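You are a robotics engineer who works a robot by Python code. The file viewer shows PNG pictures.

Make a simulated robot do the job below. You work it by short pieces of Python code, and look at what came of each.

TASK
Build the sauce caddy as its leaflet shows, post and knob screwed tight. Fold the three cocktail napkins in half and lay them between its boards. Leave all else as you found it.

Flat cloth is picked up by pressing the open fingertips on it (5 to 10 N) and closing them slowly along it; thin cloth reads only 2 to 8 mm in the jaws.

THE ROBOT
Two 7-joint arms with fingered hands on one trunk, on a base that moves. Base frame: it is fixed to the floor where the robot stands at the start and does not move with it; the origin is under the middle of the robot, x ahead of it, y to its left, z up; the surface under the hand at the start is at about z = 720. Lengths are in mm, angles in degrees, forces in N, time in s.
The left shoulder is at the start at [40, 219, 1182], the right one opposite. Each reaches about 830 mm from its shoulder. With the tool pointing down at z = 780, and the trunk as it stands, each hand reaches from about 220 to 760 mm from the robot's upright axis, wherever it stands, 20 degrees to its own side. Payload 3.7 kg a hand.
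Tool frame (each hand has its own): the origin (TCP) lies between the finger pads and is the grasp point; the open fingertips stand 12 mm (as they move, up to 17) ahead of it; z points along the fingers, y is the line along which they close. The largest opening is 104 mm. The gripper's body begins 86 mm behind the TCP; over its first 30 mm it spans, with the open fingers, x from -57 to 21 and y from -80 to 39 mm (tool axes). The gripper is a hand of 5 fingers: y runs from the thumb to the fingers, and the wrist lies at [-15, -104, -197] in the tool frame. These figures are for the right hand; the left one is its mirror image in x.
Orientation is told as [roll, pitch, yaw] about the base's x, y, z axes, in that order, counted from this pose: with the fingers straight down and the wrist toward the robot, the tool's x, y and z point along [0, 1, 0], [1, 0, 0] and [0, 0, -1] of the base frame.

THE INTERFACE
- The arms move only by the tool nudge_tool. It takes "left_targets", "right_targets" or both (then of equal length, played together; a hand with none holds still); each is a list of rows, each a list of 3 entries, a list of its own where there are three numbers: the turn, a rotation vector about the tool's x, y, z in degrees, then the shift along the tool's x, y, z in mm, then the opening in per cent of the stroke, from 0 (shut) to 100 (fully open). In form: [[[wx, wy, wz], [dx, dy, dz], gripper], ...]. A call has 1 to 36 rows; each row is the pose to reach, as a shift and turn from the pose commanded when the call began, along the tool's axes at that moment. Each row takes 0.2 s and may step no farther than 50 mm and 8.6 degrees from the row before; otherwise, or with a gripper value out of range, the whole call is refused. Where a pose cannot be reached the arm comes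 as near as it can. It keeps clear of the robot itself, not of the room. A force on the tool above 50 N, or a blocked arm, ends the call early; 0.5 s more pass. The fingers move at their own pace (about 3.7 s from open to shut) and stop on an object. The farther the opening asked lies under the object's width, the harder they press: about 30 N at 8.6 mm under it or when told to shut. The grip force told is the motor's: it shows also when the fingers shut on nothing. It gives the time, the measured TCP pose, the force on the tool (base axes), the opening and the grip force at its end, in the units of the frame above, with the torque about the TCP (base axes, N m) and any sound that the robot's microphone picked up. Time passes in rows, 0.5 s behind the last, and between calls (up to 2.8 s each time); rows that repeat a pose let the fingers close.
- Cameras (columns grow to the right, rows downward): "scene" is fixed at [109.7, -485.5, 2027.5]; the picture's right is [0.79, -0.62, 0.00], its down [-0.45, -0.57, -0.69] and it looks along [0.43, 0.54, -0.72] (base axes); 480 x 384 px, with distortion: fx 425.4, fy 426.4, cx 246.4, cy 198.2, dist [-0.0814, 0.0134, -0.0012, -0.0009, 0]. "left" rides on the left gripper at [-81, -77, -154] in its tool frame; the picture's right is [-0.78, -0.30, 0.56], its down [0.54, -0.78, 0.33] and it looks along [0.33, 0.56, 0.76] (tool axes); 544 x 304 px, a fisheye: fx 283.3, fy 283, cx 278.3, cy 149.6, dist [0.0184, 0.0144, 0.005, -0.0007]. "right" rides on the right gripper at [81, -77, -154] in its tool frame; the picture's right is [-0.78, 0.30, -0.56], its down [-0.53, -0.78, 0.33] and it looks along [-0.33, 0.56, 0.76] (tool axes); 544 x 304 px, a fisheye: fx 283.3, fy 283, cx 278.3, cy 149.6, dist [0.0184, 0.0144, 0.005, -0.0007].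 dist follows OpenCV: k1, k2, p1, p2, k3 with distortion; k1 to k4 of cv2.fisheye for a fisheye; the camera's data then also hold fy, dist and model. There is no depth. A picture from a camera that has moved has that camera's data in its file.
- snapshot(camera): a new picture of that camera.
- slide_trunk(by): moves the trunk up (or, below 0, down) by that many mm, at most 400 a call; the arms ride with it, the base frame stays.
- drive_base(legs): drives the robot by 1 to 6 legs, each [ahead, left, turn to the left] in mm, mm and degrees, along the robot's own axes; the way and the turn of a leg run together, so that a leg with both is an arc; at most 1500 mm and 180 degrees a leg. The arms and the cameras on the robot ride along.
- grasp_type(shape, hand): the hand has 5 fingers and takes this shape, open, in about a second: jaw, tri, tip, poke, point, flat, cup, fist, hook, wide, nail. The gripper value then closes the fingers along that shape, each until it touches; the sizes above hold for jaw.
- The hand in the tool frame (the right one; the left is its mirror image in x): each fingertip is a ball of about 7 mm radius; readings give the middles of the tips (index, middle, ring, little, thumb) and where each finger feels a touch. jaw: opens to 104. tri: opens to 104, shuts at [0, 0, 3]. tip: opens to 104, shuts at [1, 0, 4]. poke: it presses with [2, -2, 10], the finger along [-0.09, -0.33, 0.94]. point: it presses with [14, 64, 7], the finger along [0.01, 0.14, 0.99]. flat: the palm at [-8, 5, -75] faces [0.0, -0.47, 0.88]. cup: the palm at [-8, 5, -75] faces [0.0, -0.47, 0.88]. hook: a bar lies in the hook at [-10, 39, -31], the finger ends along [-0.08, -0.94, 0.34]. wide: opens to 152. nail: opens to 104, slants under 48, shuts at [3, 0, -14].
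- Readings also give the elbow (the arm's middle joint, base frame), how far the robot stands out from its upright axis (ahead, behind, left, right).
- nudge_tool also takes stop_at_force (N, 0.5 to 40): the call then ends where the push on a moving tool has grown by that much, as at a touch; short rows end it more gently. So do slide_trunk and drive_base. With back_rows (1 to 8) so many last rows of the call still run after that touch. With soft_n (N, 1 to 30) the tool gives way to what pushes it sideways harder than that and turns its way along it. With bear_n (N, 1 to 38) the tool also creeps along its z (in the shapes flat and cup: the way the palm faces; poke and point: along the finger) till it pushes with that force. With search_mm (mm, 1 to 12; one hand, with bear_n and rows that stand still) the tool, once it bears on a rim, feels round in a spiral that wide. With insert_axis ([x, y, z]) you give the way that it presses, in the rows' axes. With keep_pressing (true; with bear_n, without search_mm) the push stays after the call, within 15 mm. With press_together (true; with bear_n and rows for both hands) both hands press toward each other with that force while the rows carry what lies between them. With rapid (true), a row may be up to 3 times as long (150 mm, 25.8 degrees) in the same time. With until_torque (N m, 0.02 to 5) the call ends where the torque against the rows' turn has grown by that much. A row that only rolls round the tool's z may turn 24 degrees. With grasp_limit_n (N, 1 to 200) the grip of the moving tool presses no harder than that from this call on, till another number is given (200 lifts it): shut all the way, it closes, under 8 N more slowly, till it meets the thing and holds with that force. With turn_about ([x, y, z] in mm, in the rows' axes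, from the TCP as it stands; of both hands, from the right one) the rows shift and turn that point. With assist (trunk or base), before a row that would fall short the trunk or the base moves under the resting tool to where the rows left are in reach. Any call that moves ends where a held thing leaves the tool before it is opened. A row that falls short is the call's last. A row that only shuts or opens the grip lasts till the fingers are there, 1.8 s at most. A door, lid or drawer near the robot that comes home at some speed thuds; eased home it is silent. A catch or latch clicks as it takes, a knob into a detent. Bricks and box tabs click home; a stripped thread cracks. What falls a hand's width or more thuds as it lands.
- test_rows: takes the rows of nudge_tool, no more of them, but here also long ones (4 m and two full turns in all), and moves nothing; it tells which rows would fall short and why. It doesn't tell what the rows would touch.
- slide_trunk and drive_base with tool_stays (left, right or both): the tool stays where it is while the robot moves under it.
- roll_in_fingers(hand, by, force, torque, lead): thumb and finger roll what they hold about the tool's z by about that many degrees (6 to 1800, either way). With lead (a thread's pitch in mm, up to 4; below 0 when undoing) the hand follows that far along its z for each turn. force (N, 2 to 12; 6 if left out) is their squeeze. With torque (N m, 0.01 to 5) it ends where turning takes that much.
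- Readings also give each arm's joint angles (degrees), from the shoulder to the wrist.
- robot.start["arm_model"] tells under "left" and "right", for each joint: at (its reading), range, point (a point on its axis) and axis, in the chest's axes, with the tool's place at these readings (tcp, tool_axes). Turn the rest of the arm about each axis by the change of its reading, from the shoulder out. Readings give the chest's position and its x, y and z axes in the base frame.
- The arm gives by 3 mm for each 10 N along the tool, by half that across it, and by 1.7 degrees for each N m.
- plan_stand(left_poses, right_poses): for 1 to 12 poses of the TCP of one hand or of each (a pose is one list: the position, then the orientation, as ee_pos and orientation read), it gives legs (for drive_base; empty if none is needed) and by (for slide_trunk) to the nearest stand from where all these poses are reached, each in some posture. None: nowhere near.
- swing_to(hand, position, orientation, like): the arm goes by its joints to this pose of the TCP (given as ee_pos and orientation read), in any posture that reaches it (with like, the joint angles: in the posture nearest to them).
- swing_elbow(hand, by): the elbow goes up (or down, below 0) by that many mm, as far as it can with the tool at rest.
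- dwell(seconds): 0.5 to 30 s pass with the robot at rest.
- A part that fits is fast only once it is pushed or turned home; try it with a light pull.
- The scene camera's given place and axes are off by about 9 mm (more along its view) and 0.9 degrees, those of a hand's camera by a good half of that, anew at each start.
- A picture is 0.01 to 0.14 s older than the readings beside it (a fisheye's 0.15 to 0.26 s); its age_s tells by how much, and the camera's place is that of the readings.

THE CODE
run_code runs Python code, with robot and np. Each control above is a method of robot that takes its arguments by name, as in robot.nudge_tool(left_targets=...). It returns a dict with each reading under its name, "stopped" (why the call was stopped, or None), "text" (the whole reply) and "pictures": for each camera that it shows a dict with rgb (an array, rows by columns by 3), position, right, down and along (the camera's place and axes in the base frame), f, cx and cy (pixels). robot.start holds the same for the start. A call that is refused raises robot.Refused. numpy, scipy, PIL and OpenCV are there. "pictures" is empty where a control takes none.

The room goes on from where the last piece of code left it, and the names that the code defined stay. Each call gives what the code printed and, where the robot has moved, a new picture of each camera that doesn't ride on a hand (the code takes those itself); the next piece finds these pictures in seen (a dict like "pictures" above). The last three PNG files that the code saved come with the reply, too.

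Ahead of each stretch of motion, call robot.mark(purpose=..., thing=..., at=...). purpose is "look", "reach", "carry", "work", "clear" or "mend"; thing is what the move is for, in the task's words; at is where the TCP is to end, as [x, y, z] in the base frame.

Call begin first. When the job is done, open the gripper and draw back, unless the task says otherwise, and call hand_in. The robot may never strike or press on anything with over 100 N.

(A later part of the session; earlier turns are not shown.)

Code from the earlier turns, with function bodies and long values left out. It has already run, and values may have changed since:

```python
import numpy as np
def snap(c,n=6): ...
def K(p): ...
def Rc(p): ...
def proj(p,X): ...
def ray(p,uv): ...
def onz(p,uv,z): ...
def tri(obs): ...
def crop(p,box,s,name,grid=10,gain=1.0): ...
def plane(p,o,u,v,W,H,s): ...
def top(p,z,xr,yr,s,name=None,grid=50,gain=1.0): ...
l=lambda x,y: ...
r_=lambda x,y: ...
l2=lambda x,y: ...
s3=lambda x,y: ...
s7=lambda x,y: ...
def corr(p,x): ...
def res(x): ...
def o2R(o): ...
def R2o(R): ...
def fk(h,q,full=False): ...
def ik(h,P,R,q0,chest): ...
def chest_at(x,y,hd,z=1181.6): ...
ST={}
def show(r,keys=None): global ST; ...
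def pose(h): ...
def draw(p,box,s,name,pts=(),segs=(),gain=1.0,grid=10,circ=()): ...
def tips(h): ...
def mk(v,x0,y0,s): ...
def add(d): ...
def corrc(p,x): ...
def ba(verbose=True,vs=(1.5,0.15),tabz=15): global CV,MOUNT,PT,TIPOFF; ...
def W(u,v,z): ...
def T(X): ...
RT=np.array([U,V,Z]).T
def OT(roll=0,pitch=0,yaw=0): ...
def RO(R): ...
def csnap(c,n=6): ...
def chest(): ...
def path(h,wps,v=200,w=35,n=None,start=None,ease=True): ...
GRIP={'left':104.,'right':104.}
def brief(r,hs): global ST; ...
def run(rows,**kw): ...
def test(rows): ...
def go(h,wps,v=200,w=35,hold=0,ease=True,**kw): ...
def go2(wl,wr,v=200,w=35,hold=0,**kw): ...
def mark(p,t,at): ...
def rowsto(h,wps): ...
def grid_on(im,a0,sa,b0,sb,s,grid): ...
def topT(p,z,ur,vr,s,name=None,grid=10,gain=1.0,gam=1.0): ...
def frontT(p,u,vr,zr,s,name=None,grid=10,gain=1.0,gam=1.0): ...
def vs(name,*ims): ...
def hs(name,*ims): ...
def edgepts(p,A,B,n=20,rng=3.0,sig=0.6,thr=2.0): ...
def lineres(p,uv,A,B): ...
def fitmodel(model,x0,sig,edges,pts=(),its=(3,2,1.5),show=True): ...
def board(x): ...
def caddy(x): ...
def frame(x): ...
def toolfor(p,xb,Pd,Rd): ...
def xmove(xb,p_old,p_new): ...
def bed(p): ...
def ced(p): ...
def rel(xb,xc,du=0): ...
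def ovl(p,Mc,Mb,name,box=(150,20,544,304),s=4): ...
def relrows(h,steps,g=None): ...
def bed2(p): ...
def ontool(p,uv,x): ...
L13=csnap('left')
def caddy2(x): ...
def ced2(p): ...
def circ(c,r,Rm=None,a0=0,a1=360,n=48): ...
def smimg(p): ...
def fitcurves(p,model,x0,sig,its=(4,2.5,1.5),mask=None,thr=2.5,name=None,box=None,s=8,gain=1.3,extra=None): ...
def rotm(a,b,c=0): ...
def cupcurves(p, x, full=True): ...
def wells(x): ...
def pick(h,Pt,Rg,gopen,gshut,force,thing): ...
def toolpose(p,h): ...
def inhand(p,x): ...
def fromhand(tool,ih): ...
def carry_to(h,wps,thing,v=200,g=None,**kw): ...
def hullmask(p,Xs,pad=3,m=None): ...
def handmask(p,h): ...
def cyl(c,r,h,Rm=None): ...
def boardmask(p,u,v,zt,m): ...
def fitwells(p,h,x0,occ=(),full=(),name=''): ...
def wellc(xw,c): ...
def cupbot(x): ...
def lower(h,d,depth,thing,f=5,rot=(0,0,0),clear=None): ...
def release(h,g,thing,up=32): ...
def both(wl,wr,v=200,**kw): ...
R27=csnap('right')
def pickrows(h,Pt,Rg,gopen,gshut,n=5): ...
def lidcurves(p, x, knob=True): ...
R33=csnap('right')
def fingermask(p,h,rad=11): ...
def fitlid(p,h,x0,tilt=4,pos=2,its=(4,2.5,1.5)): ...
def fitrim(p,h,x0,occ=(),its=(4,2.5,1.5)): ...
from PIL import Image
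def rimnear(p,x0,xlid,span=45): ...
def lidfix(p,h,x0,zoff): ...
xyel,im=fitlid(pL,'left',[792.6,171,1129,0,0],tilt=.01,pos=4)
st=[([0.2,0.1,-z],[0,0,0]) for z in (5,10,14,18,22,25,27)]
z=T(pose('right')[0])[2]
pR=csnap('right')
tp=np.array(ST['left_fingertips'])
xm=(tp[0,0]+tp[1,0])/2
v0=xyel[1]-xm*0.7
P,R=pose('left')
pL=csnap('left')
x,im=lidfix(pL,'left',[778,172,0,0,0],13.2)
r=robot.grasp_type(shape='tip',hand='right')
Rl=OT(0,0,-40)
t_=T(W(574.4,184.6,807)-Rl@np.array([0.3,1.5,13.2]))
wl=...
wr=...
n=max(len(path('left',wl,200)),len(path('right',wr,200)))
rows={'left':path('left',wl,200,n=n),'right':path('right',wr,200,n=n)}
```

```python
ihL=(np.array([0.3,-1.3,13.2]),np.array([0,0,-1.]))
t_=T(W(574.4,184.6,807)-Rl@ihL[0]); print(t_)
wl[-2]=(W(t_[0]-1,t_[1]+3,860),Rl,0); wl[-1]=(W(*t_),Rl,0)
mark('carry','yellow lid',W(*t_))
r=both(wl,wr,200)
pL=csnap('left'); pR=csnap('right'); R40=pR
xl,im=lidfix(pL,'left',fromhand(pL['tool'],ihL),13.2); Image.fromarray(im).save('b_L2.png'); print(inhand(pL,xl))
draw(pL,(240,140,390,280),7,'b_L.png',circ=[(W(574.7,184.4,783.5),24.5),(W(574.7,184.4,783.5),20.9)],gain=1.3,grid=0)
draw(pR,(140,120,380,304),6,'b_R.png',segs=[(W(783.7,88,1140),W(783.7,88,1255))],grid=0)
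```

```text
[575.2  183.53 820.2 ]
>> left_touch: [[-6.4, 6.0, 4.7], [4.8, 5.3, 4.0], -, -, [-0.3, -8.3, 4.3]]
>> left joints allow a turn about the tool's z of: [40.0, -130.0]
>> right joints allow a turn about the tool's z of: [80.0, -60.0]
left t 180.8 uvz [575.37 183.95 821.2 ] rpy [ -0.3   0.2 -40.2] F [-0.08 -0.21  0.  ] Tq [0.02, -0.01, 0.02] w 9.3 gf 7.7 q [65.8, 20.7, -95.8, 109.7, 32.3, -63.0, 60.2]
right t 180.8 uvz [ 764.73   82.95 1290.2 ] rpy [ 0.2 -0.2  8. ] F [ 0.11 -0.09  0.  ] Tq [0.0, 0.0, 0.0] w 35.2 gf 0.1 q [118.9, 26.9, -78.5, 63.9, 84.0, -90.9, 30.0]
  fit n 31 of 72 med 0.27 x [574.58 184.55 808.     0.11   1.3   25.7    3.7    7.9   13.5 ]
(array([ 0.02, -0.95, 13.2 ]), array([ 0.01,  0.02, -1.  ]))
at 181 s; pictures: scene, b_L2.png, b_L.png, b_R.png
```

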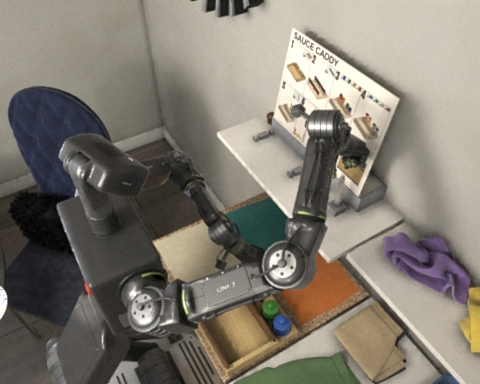

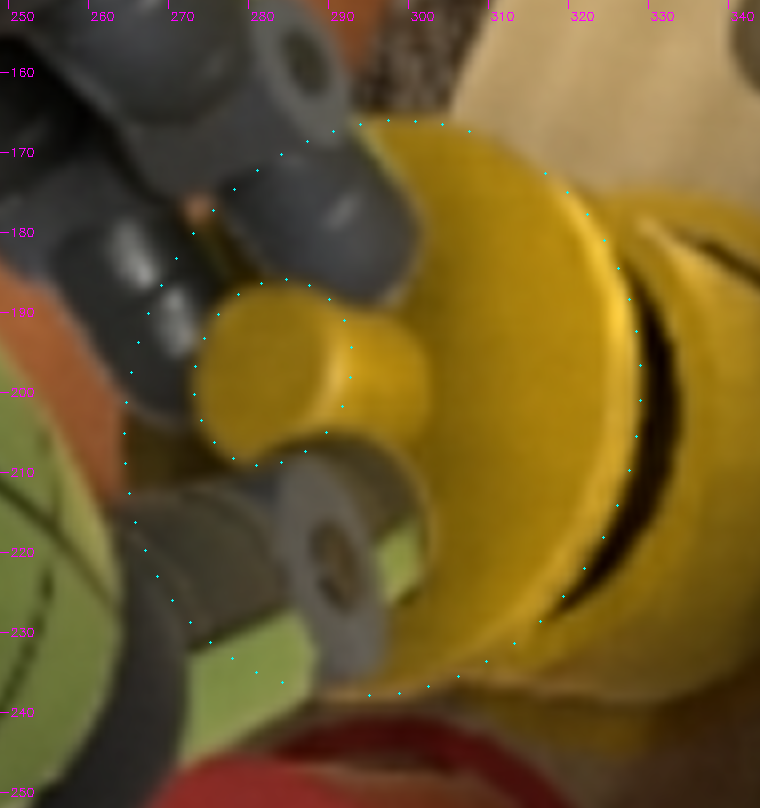

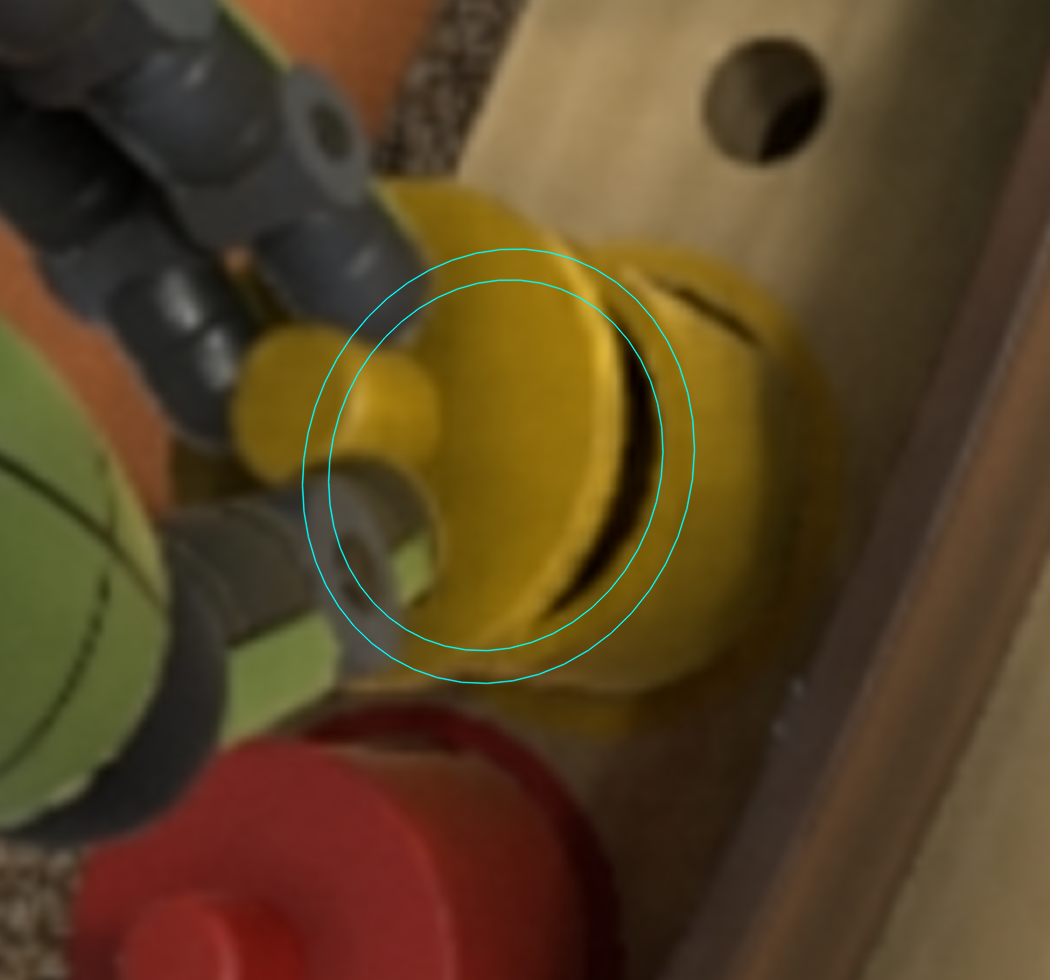

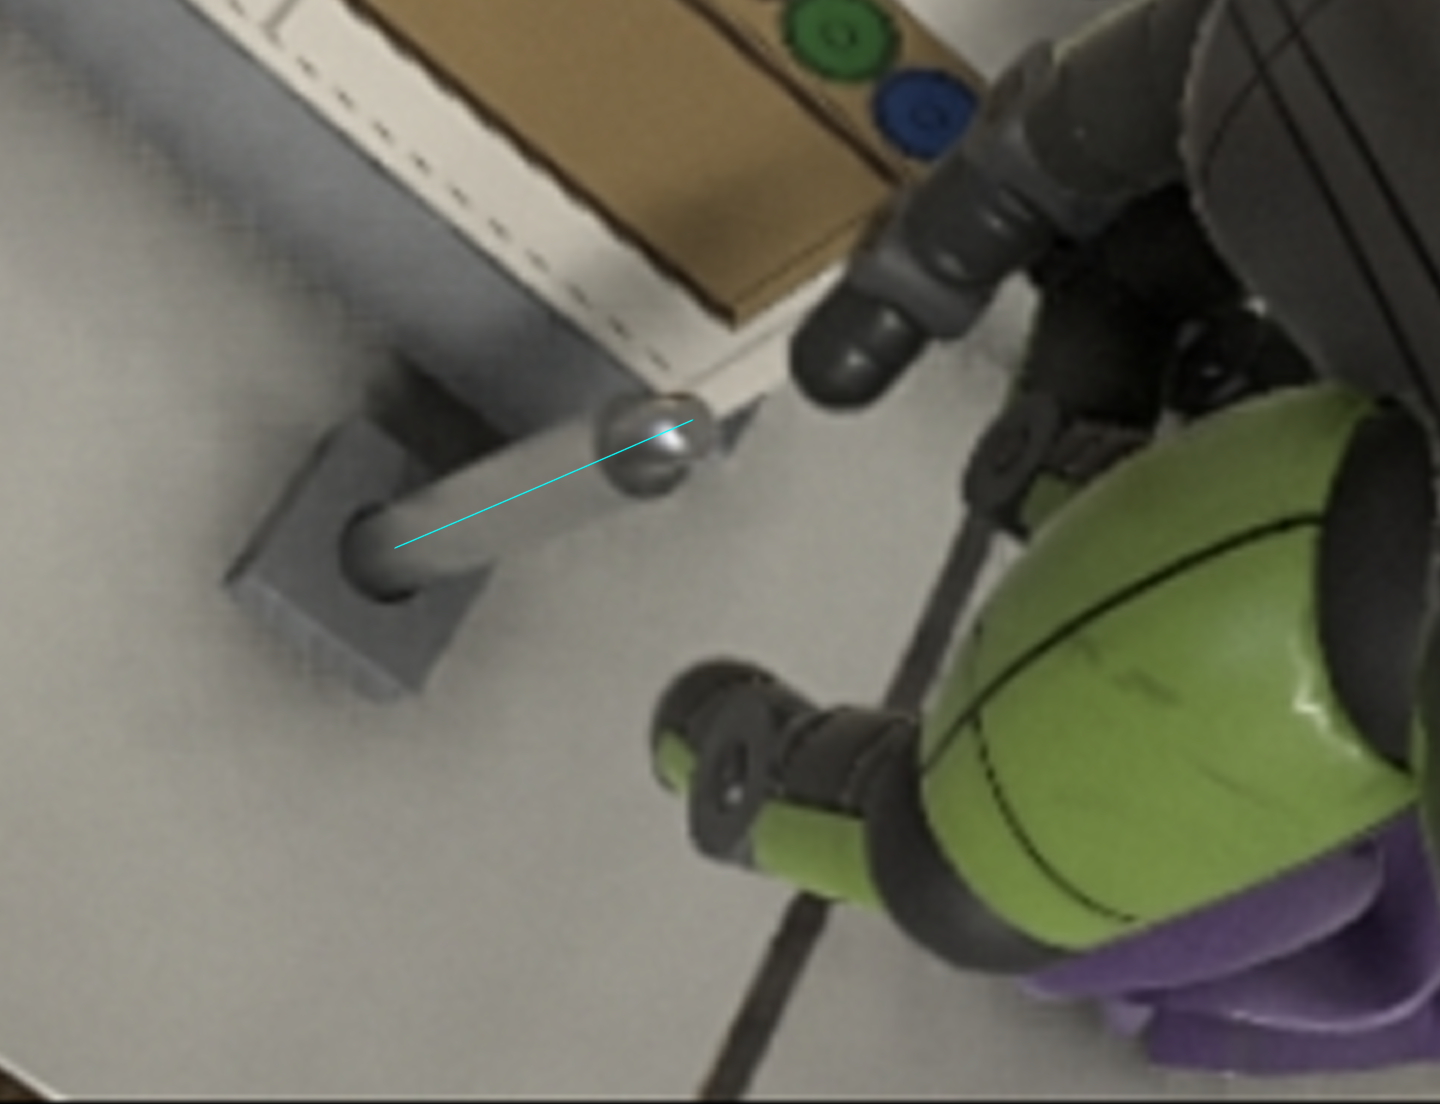

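```python
P,R=pose('left'); mark('carry','yellow lid',P+[0,0,-23])
st=[([0.6,0.1,-z],[0,0,0]) for z in (5,10,14,18,22,25,28)]
r=run({'left':relrows('left',st)},stop_at_force=3)
z=T(pose('left')[0])[2]
if z<799.5: release('left',22,'yellow lid',up=28)
pL=csnap('left'); L41=pL; draw(pL,(220,40,420,290),4,'b_L.png',gain=1.4,grid=0)
ims=[]
for p in [R27,R33,R40]:
    a=proj(p,np.array([W(783.7,88,1130),W(783.7,88,1260)])); print(a,T(p['position']))
    b=(int(a[:,0].min())-20,int(a[:,1].min())-20,int(a[:,0].max())+20,int(a[:,1].max())+20)
    s=min(8,900/max(b[2]-b[0],b[3]-b[1]))
    ims.append(draw(p,b,s,None,pts=[W(783.7,88,z) for z in (1140,1200,1243,1255)],grid=10))
H=max(i.shape[0] for i in ims)
Image.fromarray(np.hstack([np.pad(i,((0,H-i.shape[0]),(0,0),(0,0))) for i in ims[:2]])).save('b_R.png')
```

```text
>> left_touch: [[-5.0, 6.0, 5.0], [6.5, 6.1, 3.9], -, -, [0.1, -8.0, 2.4]]
>> left joints allow a turn about the tool's z of: [40.0, -130.0]
>> stopped in row 7 (left hand): the force on the tool changed by as much as was asked; the commanded pose now lies on the row's line, as far along as the tool got
left t 182.8 uvz [576.16 183.24 798.1 ] rpy [ -0.3   0.2 -40.2] F [-0.26 -0.33  1.  ] Tq [0.01, -0.03, 0.02] w 8.6 gf 8.0 q [64.1, 20.2, -97.5, 107.0, 29.9, -60.4, 60.7]
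>> left joints allow a turn about the tool's z of: [200.0, -130.0]
left t 184.7 uvz [576.01 183.62 826.1 ] rpy [ -0.4   0.2 -40.2] F [ 0.11 -0.09  0.  ] Tq [0.0, 0.02, 0.0] w 28.2 gf 0.1 q [66.6, 20.8, -95.5, 110.2, 33.1, -63.4, 60.2]
[[225.59 128.66]
 [311.4   53.39]] [ 623.9    63.35 1361.69]
[[ 86.26 229.23]
 [140.95  70.95]] [ 738.83   57.8  1307.44]
[[202.8  212.49]
 [258.5  188.53]] [ 677.08  154.43 1447.91]
at 185 s; pictures: scene, b_L.png, b_R.png
```

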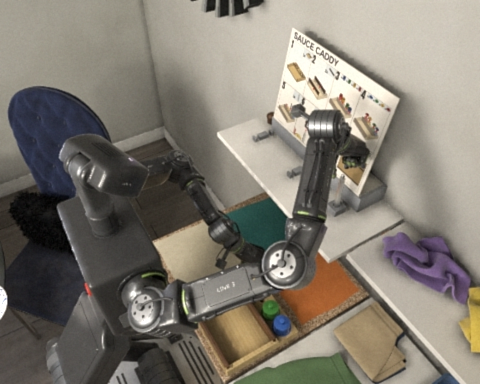

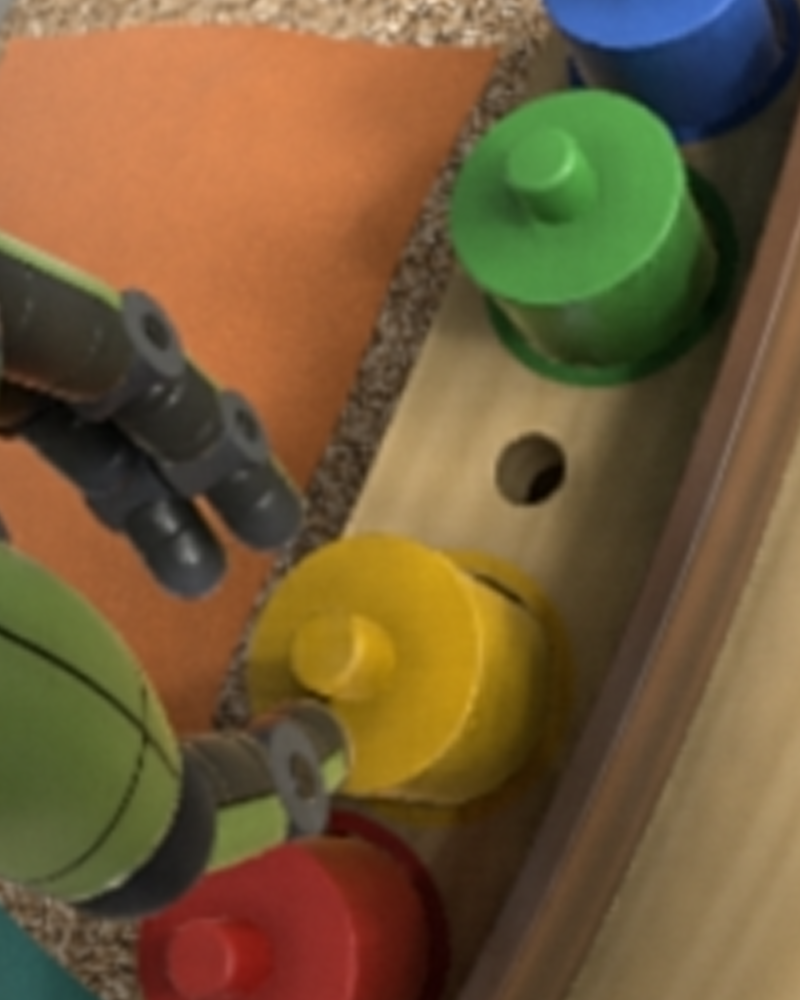

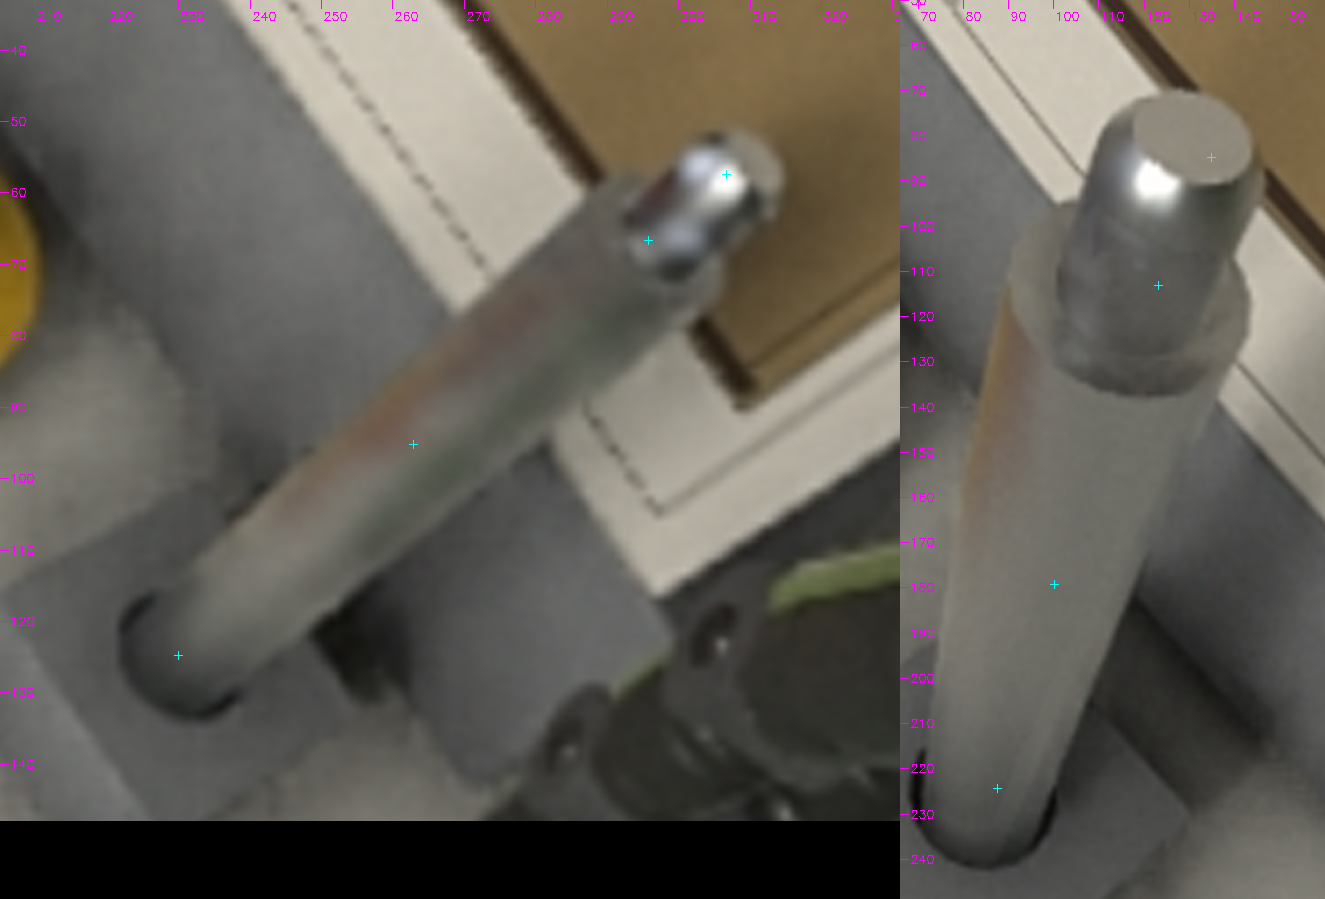

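```python
draw(R40,(185,170,275,230),14,'b_R.png',grid=10,gain=1.4)
for nm,obs in {'top':[(R27,(310.5,55.5)),(R33,(130.8,80.3))],'sh':[(R27,(296.5,66.5)),(R33,(116.4,115.7))],'hole':[(R27,(231,124.5)),(R33,(84.8,227))]}.items():
    A=np.zeros((3,3));b=np.zeros(3)
    for p,uv in obs:
        d=np.array(ray(p,uv)).ravel()[-3:]; d=d/np.linalg.norm(d); M=np.eye(3)-np.outer(d,d); A+=M; b+=M@p['position']
    X=np.linalg.solve(A,b); print(nm,T(X),[proj(p,X)[0]-uv for p,uv in obs],proj(R40,X))
```

```text
top [ 778.63   86.29 1261.32] [array([-0.16,  0.65]), array([ 0.16, -1.94])] [[258.19 194.42]]
sh [ 779.09   86.78 1246.81] [array([-0.03,  0.46]), array([-0.13, -1.21])] [[249.07 197.23]]
hole [ 779.63   86.68 1147.07] [array([0.06, 0.14]), array([-0.14, -0.23])] [[206.96 213.89]]
at 185 s; pictures: b_R.png
```

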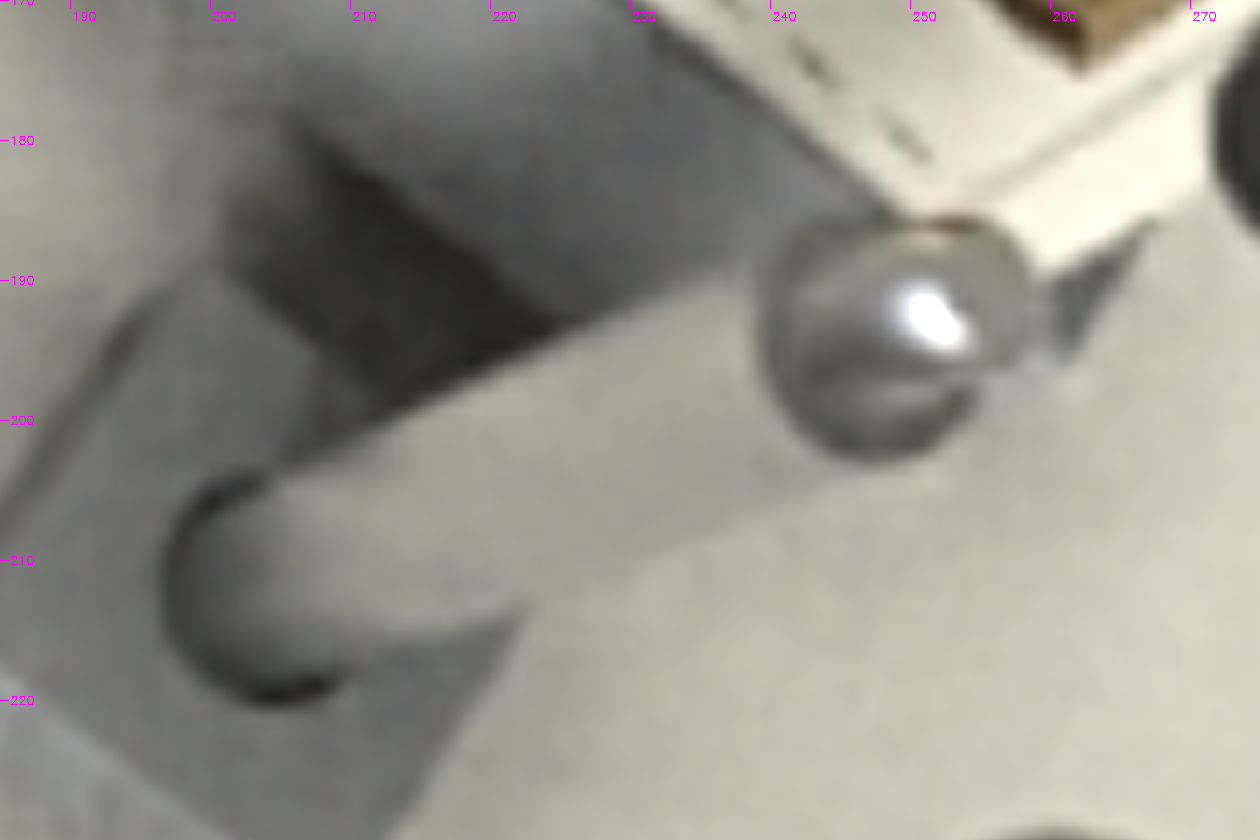

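```python
OB={'top':[(R27,(310.5,55.5)),(R33,(130.8,80.3)),(R40,(255,191))],'sh':[(R27,(296.5,66.5)),(R33,(116.4,115.7)),(R40,(247,194.2))],'hole':[(R27,(231,124.5)),(R33,(84.8,227)),(R40,(203.8,212))]}
for nm,obs in OB.items():
    X,e=tri(obs); print(nm,T(X),np.round(e,1),'R40 on z',T(onz(R40,obs[2][1],X[2])[0] if np.ndim(onz(R40,obs[2][1],X[2]))>1 else onz(R40,obs[2][1],X[2])))
    for a,b in [(0,2),(1,2)]:
        X,e=tri([obs[a],obs[b]]); print('   ',a,b,T(X),np.round(e,1))
print(R27.keys(), 'raw' in R27)
for p in (R27,R33,R40): print(T(p['tool'][0]),RO(p['tool'][1]))
# diameters
for nm,w,p,X in [('post',53.5,R33,W(779,86.8,1246.8)),('post',17.6,R40,W(779,86.8,1246.8)),('stud',38,R33,W(779,86.8,1252))]:
    d=np.linalg.norm(X-p['position']); uv=proj(p,X)[0]; th=np.hypot(uv[0]-278,uv[1]-150)/283; print(nm,w*d/283/(th/np.sin(th)))
```

```text
top [ 781.36   87.89 1258.55] [1.4 0.6 1.1] R40 on z [ 780.76   89.03 1258.55]
    0 2 [ 781.45   87.99 1258.91] [1.3 1.3]
    1 2 [ 781.74   88.44 1257.  ] [0.1 0.1]
sh [ 781.54   88.05 1244.15] [1.  0.8 0.7] R40 on z [ 781.47   88.8  1244.15]
    0 2 [ 781.99   88.11 1244.24] [0.8 0.8]
    1 2 [ 781.91   88.42 1242.69] [0.3 0.3]
hole [ 781.68   88.18 1141.81] [1.7 1.  1.7] R40 on z [ 780.95   89.8  1141.81]
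    0 2 [ 782.12   88.51 1141.78] [1.6 1.6]
    1 2 [ 782.63   88.56 1136.11] [0.2 0.2]
dict_keys(['position', 'right', 'down', 'along', 'f', 'cx', 'cy', 'fy', 'dist', 'model', 'age_s', 'rgb', 'raw', 'tool', 'tips', 'sm']) True
[ 729.03   19.12 1204.4 ] [-0.2  0.  24.8]
[ 871.67   13.98 1172.8 ] [  0.1 -14.   18.5]
[ 764.73   82.95 1290.2 ] [ 0.2 -0.2  8. ]
post 13.971222463501494
post 14.545394982295996
stud 9.431226122928615
at 185 s; pictures: none, as the robot has not moved
```

```python
print(T(L13['position']),T(L13['tool'][0]),RO(L13['tool'][1]))
a=proj(L13,np.array([W(851,532,1120),W(851,532,1155)])); print(a)
c=a.mean(0).astype(int)
draw(L13,(c[0]-45,c[1]-40,c[0]+45,c[1]+40),11,'b_L.png',pts=[W(851,532,1120),W(851,532,1155)],gain=1.5)
draw(L13,(0,0,544,304),2.5,'b_L2.png',grid=0)
pS=csnap('scene'); a=proj(pS,W(851,532,1140))[0].astype(int); draw(pS,(a[0]-25,a[1]-25,a[0]+25,a[1]+25),16,'b_S.png',gain=1.3)
```

```text
[ 717.82  571.87 1319.4 ] [ 801.37  641.56 1163.7 ] [-3.7 -3.1  0.2]
[[401.81  94.79]
 [392.89  68.77]]
at 185 s; pictures: b_L.png, b_L2.png, b_S.png
```

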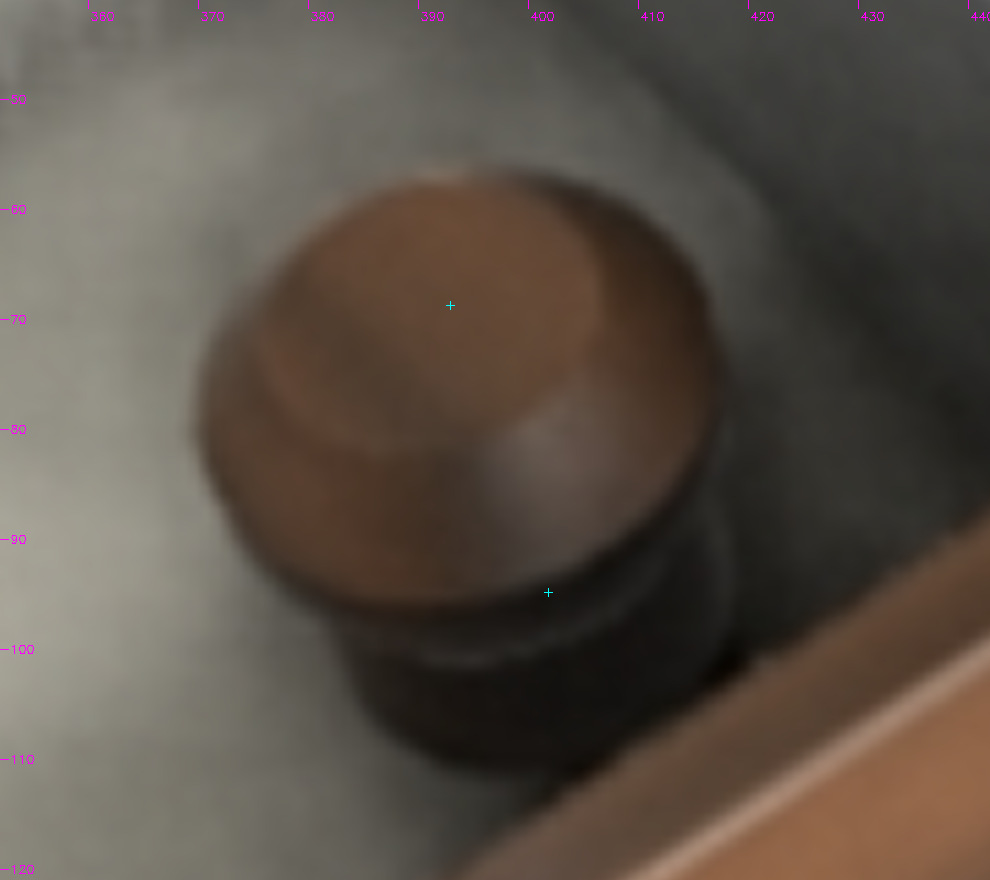

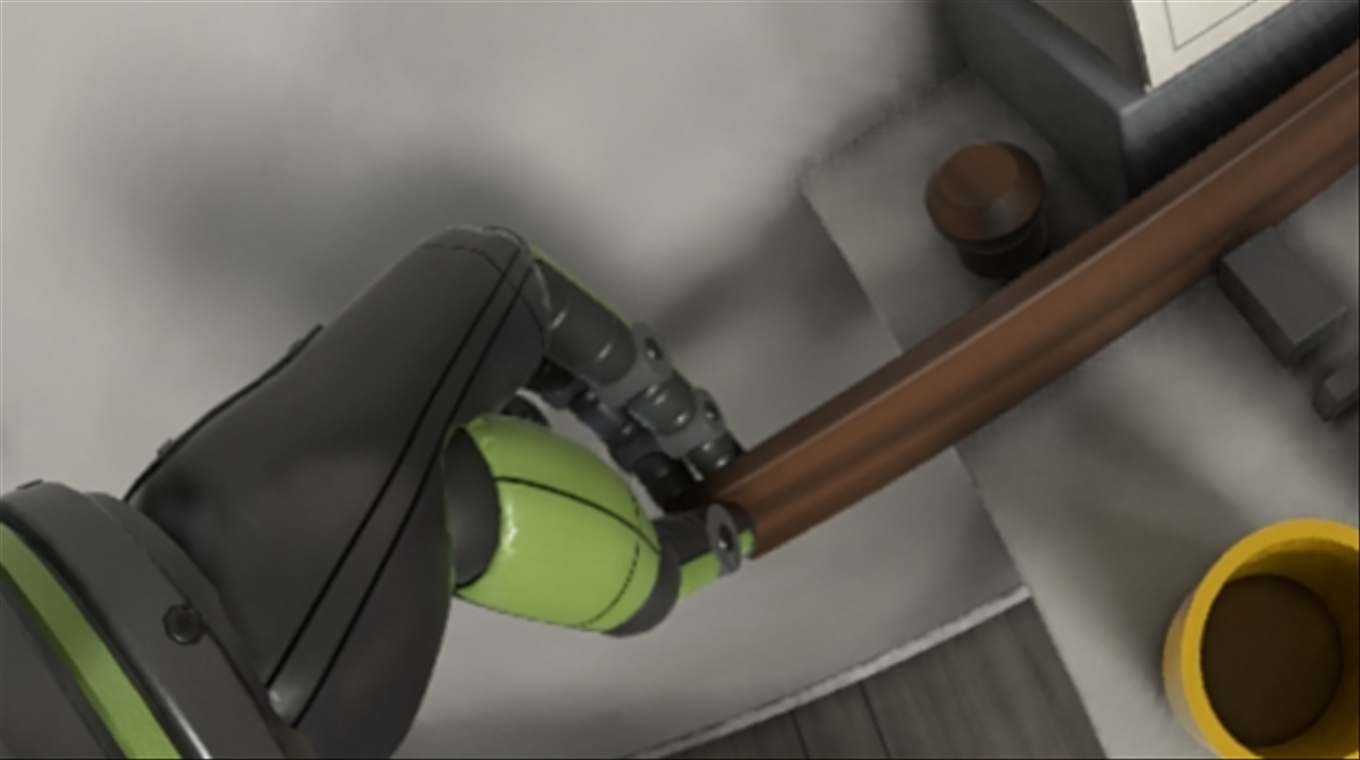

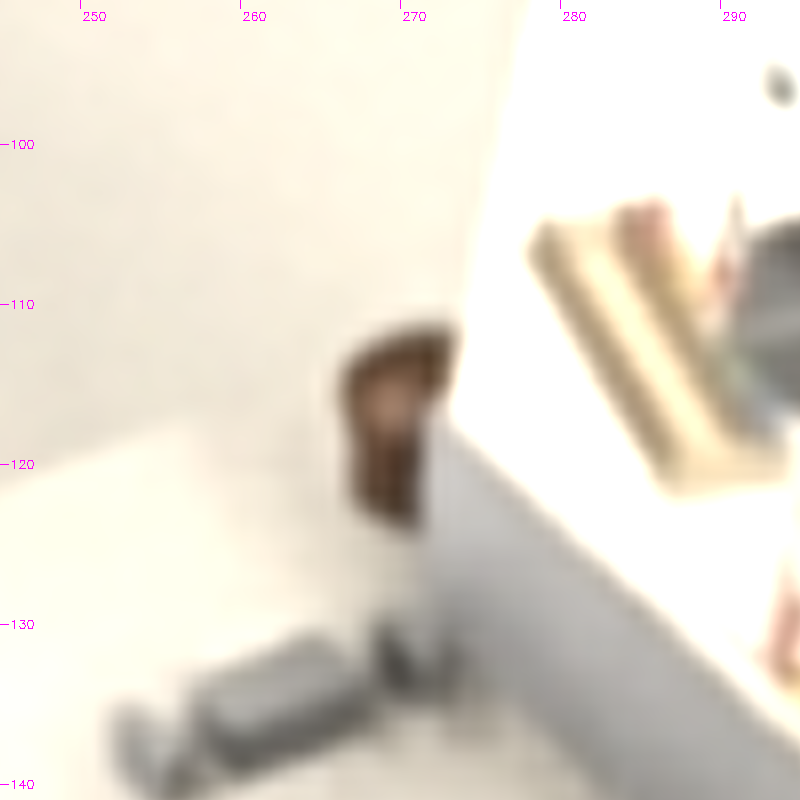

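```python
mark('reach','knob',W(840,534,1195))
r=robot.grasp_type(shape='tip',hand='left'); brief(r,['left']); GRIP['left']=104
Rp=OT(0,0,8); Pp=W(781.9,88.6,1234)-Rp@np.array([1.0,0,0])
wl=[(W(566,215,880),OT(0,0,-38),90),(W(555,290,970),OT(0,0,-28),75),(W(565,380,1085),OT(0,0,-15),60),(W(630,455,1195),OT(0,0,-5),54),(W(760,520,1215),OT(0,0,3),54),(W(838,534,1195),OT(0,0,5),54)]
wr=[(W(779,87,1276),Rp,32),(Pp+[0,0,22],Rp,30),(Pp,Rp,28)]
rl=path('left',wl,200); rr=path('right',wr,70); print(len(rl),len(rr)); rr=rr+[rr[-1]]*(len(rl)-len(rr))
t=test({'left':rl,'right':rr})
if 'every row' in t['text']:
    mark('reach','post',Pp)
    r=run({'left':rl,'right':rr})
    pL=csnap('left'); pR=csnap('right'); L42=pL; R42=pR
    draw(pR,(170,140,340,280),7,'b_R.png',segs=[(W(781.9,88.6,1140),W(781.9,88.6,1257))],circ=[(W(781.9,88.6,1243),7)],grid=10,gain=1.3)
    draw(pL,(200,90,400,270),6,'b_L.png',circ=[(W(851,532,1120),14.5),(W(851,532,1155),11)],grid=10,gain=1.5)
```

```text
left t 185.6 uvz [576.12 183.53 826.2 ] rpy [ -0.4   0.2 -40.2] F [0.1  0.01 0.  ] Tq [-0.01, 0.02, -0.01] w 95.4 gf 0.0 q [66.6, 20.7, -95.5, 110.1, 33.2, -63.4, 60.2]
21 7
test: every row is in reach
left fingertips at the last pose, as now bent (base frame): [[949.0, 433.0, 1194.0], [887.0, 444.0, 1241.0], [884.0, 460.0, 1252.0], [884.0, 472.0, 1258.0], [831.0, 436.0, 1194.0]]
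right fingertips at the last pose, as now bent (base frame): [[811.0, -1.0, 1230.0], [783.0, -12.0, 1281.0], [781.0, -28.0, 1290.0], [780.0, -40.0, 1296.0], [762.0, -4.0, 1231.0]]
>> left joints allow a turn about the tool's z of: [40.0, -60.0]
>> right joints allow a turn about the tool's z of: [80.0, -60.0]
left t 191.2 uvz [ 835.67  533.89 1195.4 ] rpy [ 0.  -0.5  4.8] F [-0.2  -0.02  0.1 ] Tq [-0.01, -0.01, 0.0] w 53.8 gf 0.0 q [104.7, 33.8, -71.9, 56.2, 68.9, -84.4, 24.4]
right t 191.2 uvz [ 782.59   87.83 1233.3 ] rpy [ 0.2 -0.1  8. ] F [ 0.   0.  -0.1] Tq [0.0, 0.0, -0.01] w 30.1 gf 0.1 q [112.9, 29.0, -79.3, 69.3, 80.9, -86.0, 33.0]
at 191 s; pictures: scene, b_R.png, b_L.png
```

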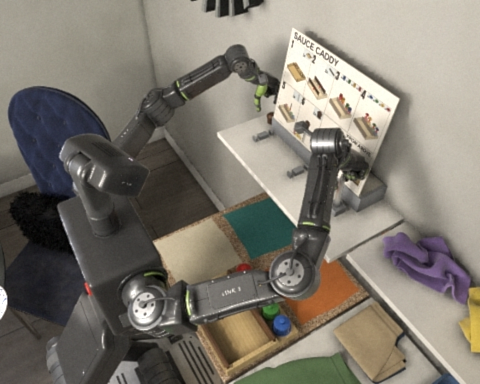

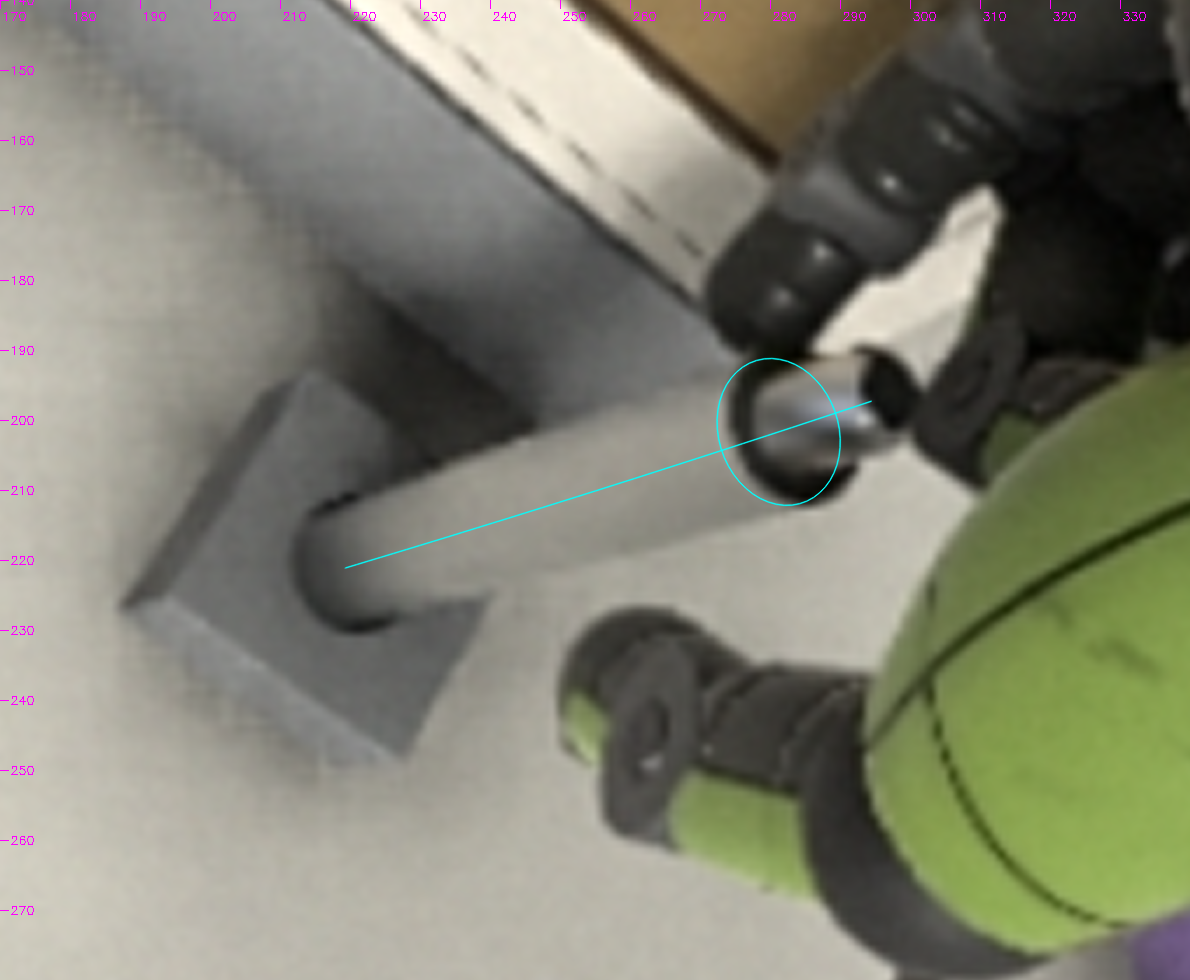

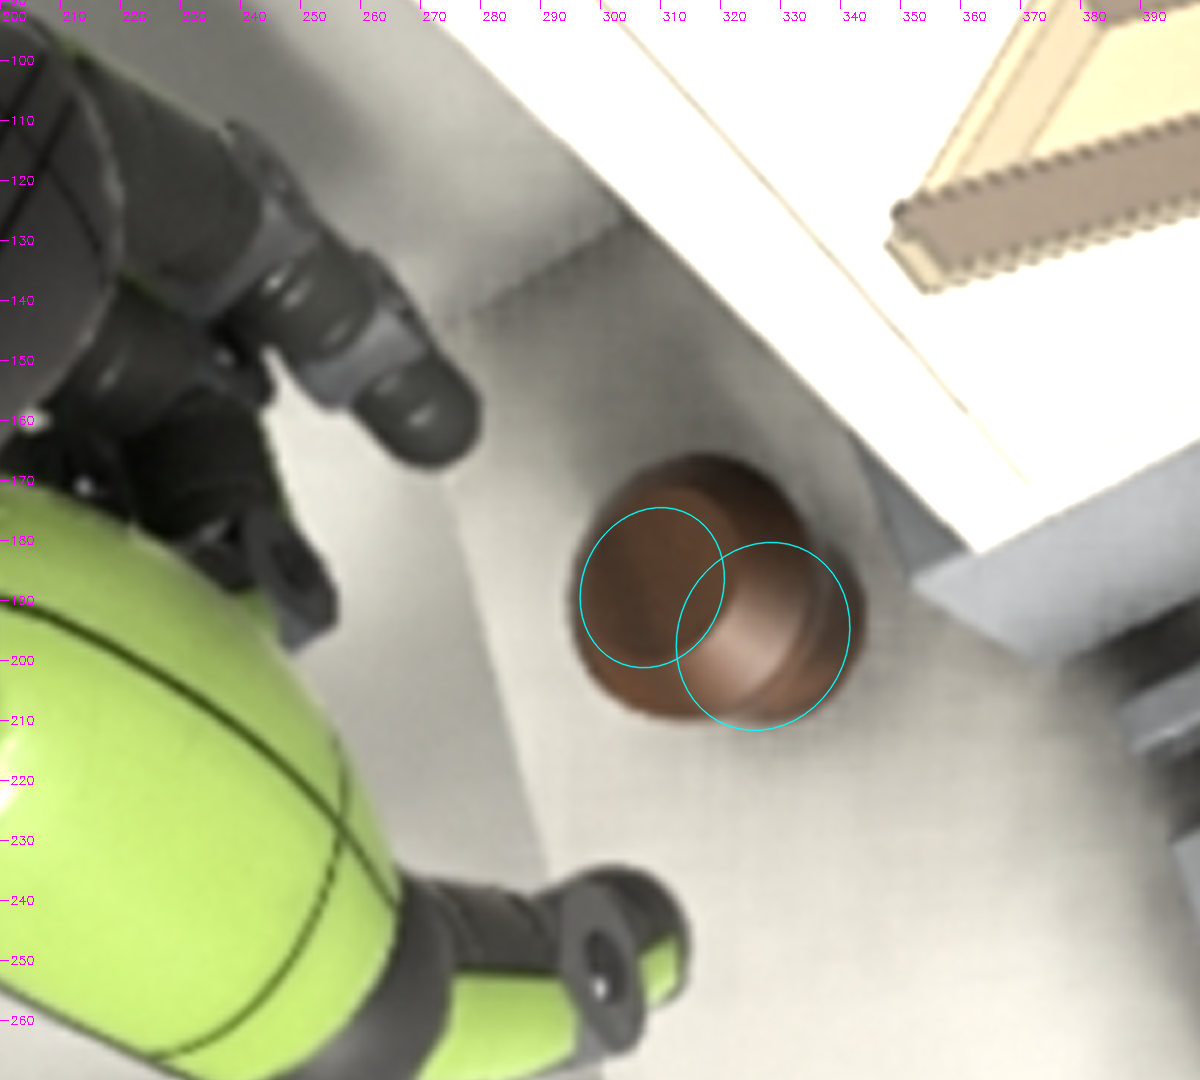

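```python
for nm,uv in [('top',(297,195.3)),('sh',(283.4,201.3)),('hole',(220,220.3))]:
    X,e=tri([OB[nm][2],(R42,uv)]); print(nm,T(X),np.round(e,1))
    X,e=tri([OB[nm][1],OB[nm][2],(R42,uv)]); print(nm,T(X),np.round(e,1), (X-R42['tool'][0])@R42['tool'][1])
P,R=R42['tool']; tp=R42['tips']; print(tp); print(proj(R42,P+tp[[0,4]]@R.T))
def knobcurves(p,x):
    # u,v,z0(bottom), rb, rw, hw, rt, ht
    c=W(*x[:3]); d=RT.T@(p['position']-c); az=np.degrees(np.arctan2(d[1],d[0]))
    return [circ(c,x[3],None,az-60,az+60,14),circ(c+[0,0,x[5]],x[4],None,az-125,az+125,36),circ(c+[0,0,x[7]],x[6],None,az-140,az+140,26)]
xk,im=fitcurves(L42,lambda x:knobcurves(L42,x),[853,530.5,1120,14.5,17.5,27,11,35],[3,3,.01,1,1,2,1,2],its=(3,2,1.5),name='b_L.png',thr=1.5,gain=1.6,s=12)
xk2,im=fitcurves(L13,lambda x:knobcurves(L13,x),[851,532,1120,14.5,17.5,27,11,35],[3,3,.01,1,1,2,1,2],its=(3,2,1.5),name='b_L2.png',thr=1.0,gain=1.8,s=12)
```

```text
top [ 777.81   91.73 1265.38] [0.8 0.8]
top [ 782.22   88.38 1257.53] [0.6 0.8 1.4] [  0.68  -0.25 -24.23]
sh [ 778.51   90.84 1250.29] [0.2 0.2]
sh [ 781.84   88.2  1243.55] [0.7 0.4 0.8] [  0.51  -0.67 -10.25]
hole [ 776.66   92.92 1156.3 ] [0.6 0.6]
hole [ 782.51   88.38 1138.31] [0.7 0.7 1.1] [ 0.22 -0.17 95.  ]
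[[  1.3  20.4   4. ]
 [ -8.8  -4.2 -47.6]
 [-25.6  -6.6 -55.8]
 [-36.7  -8.6 -61.9]
 [  0.2 -22.7   3.6]]
[[278.32 179.78]
 [260.83 234.54]]
  fit n 70 of 76 med 0.13 x [ 851.92  529.77 1120.     15.32   18.58   28.32   11.79   35.69]
  fit n 67 of 76 med 0.13 x [ 851.35  533.46 1120.     15.47   18.45   27.97   11.82   35.27]
at 191 s; pictures: b_L.png, b_L2.png
```

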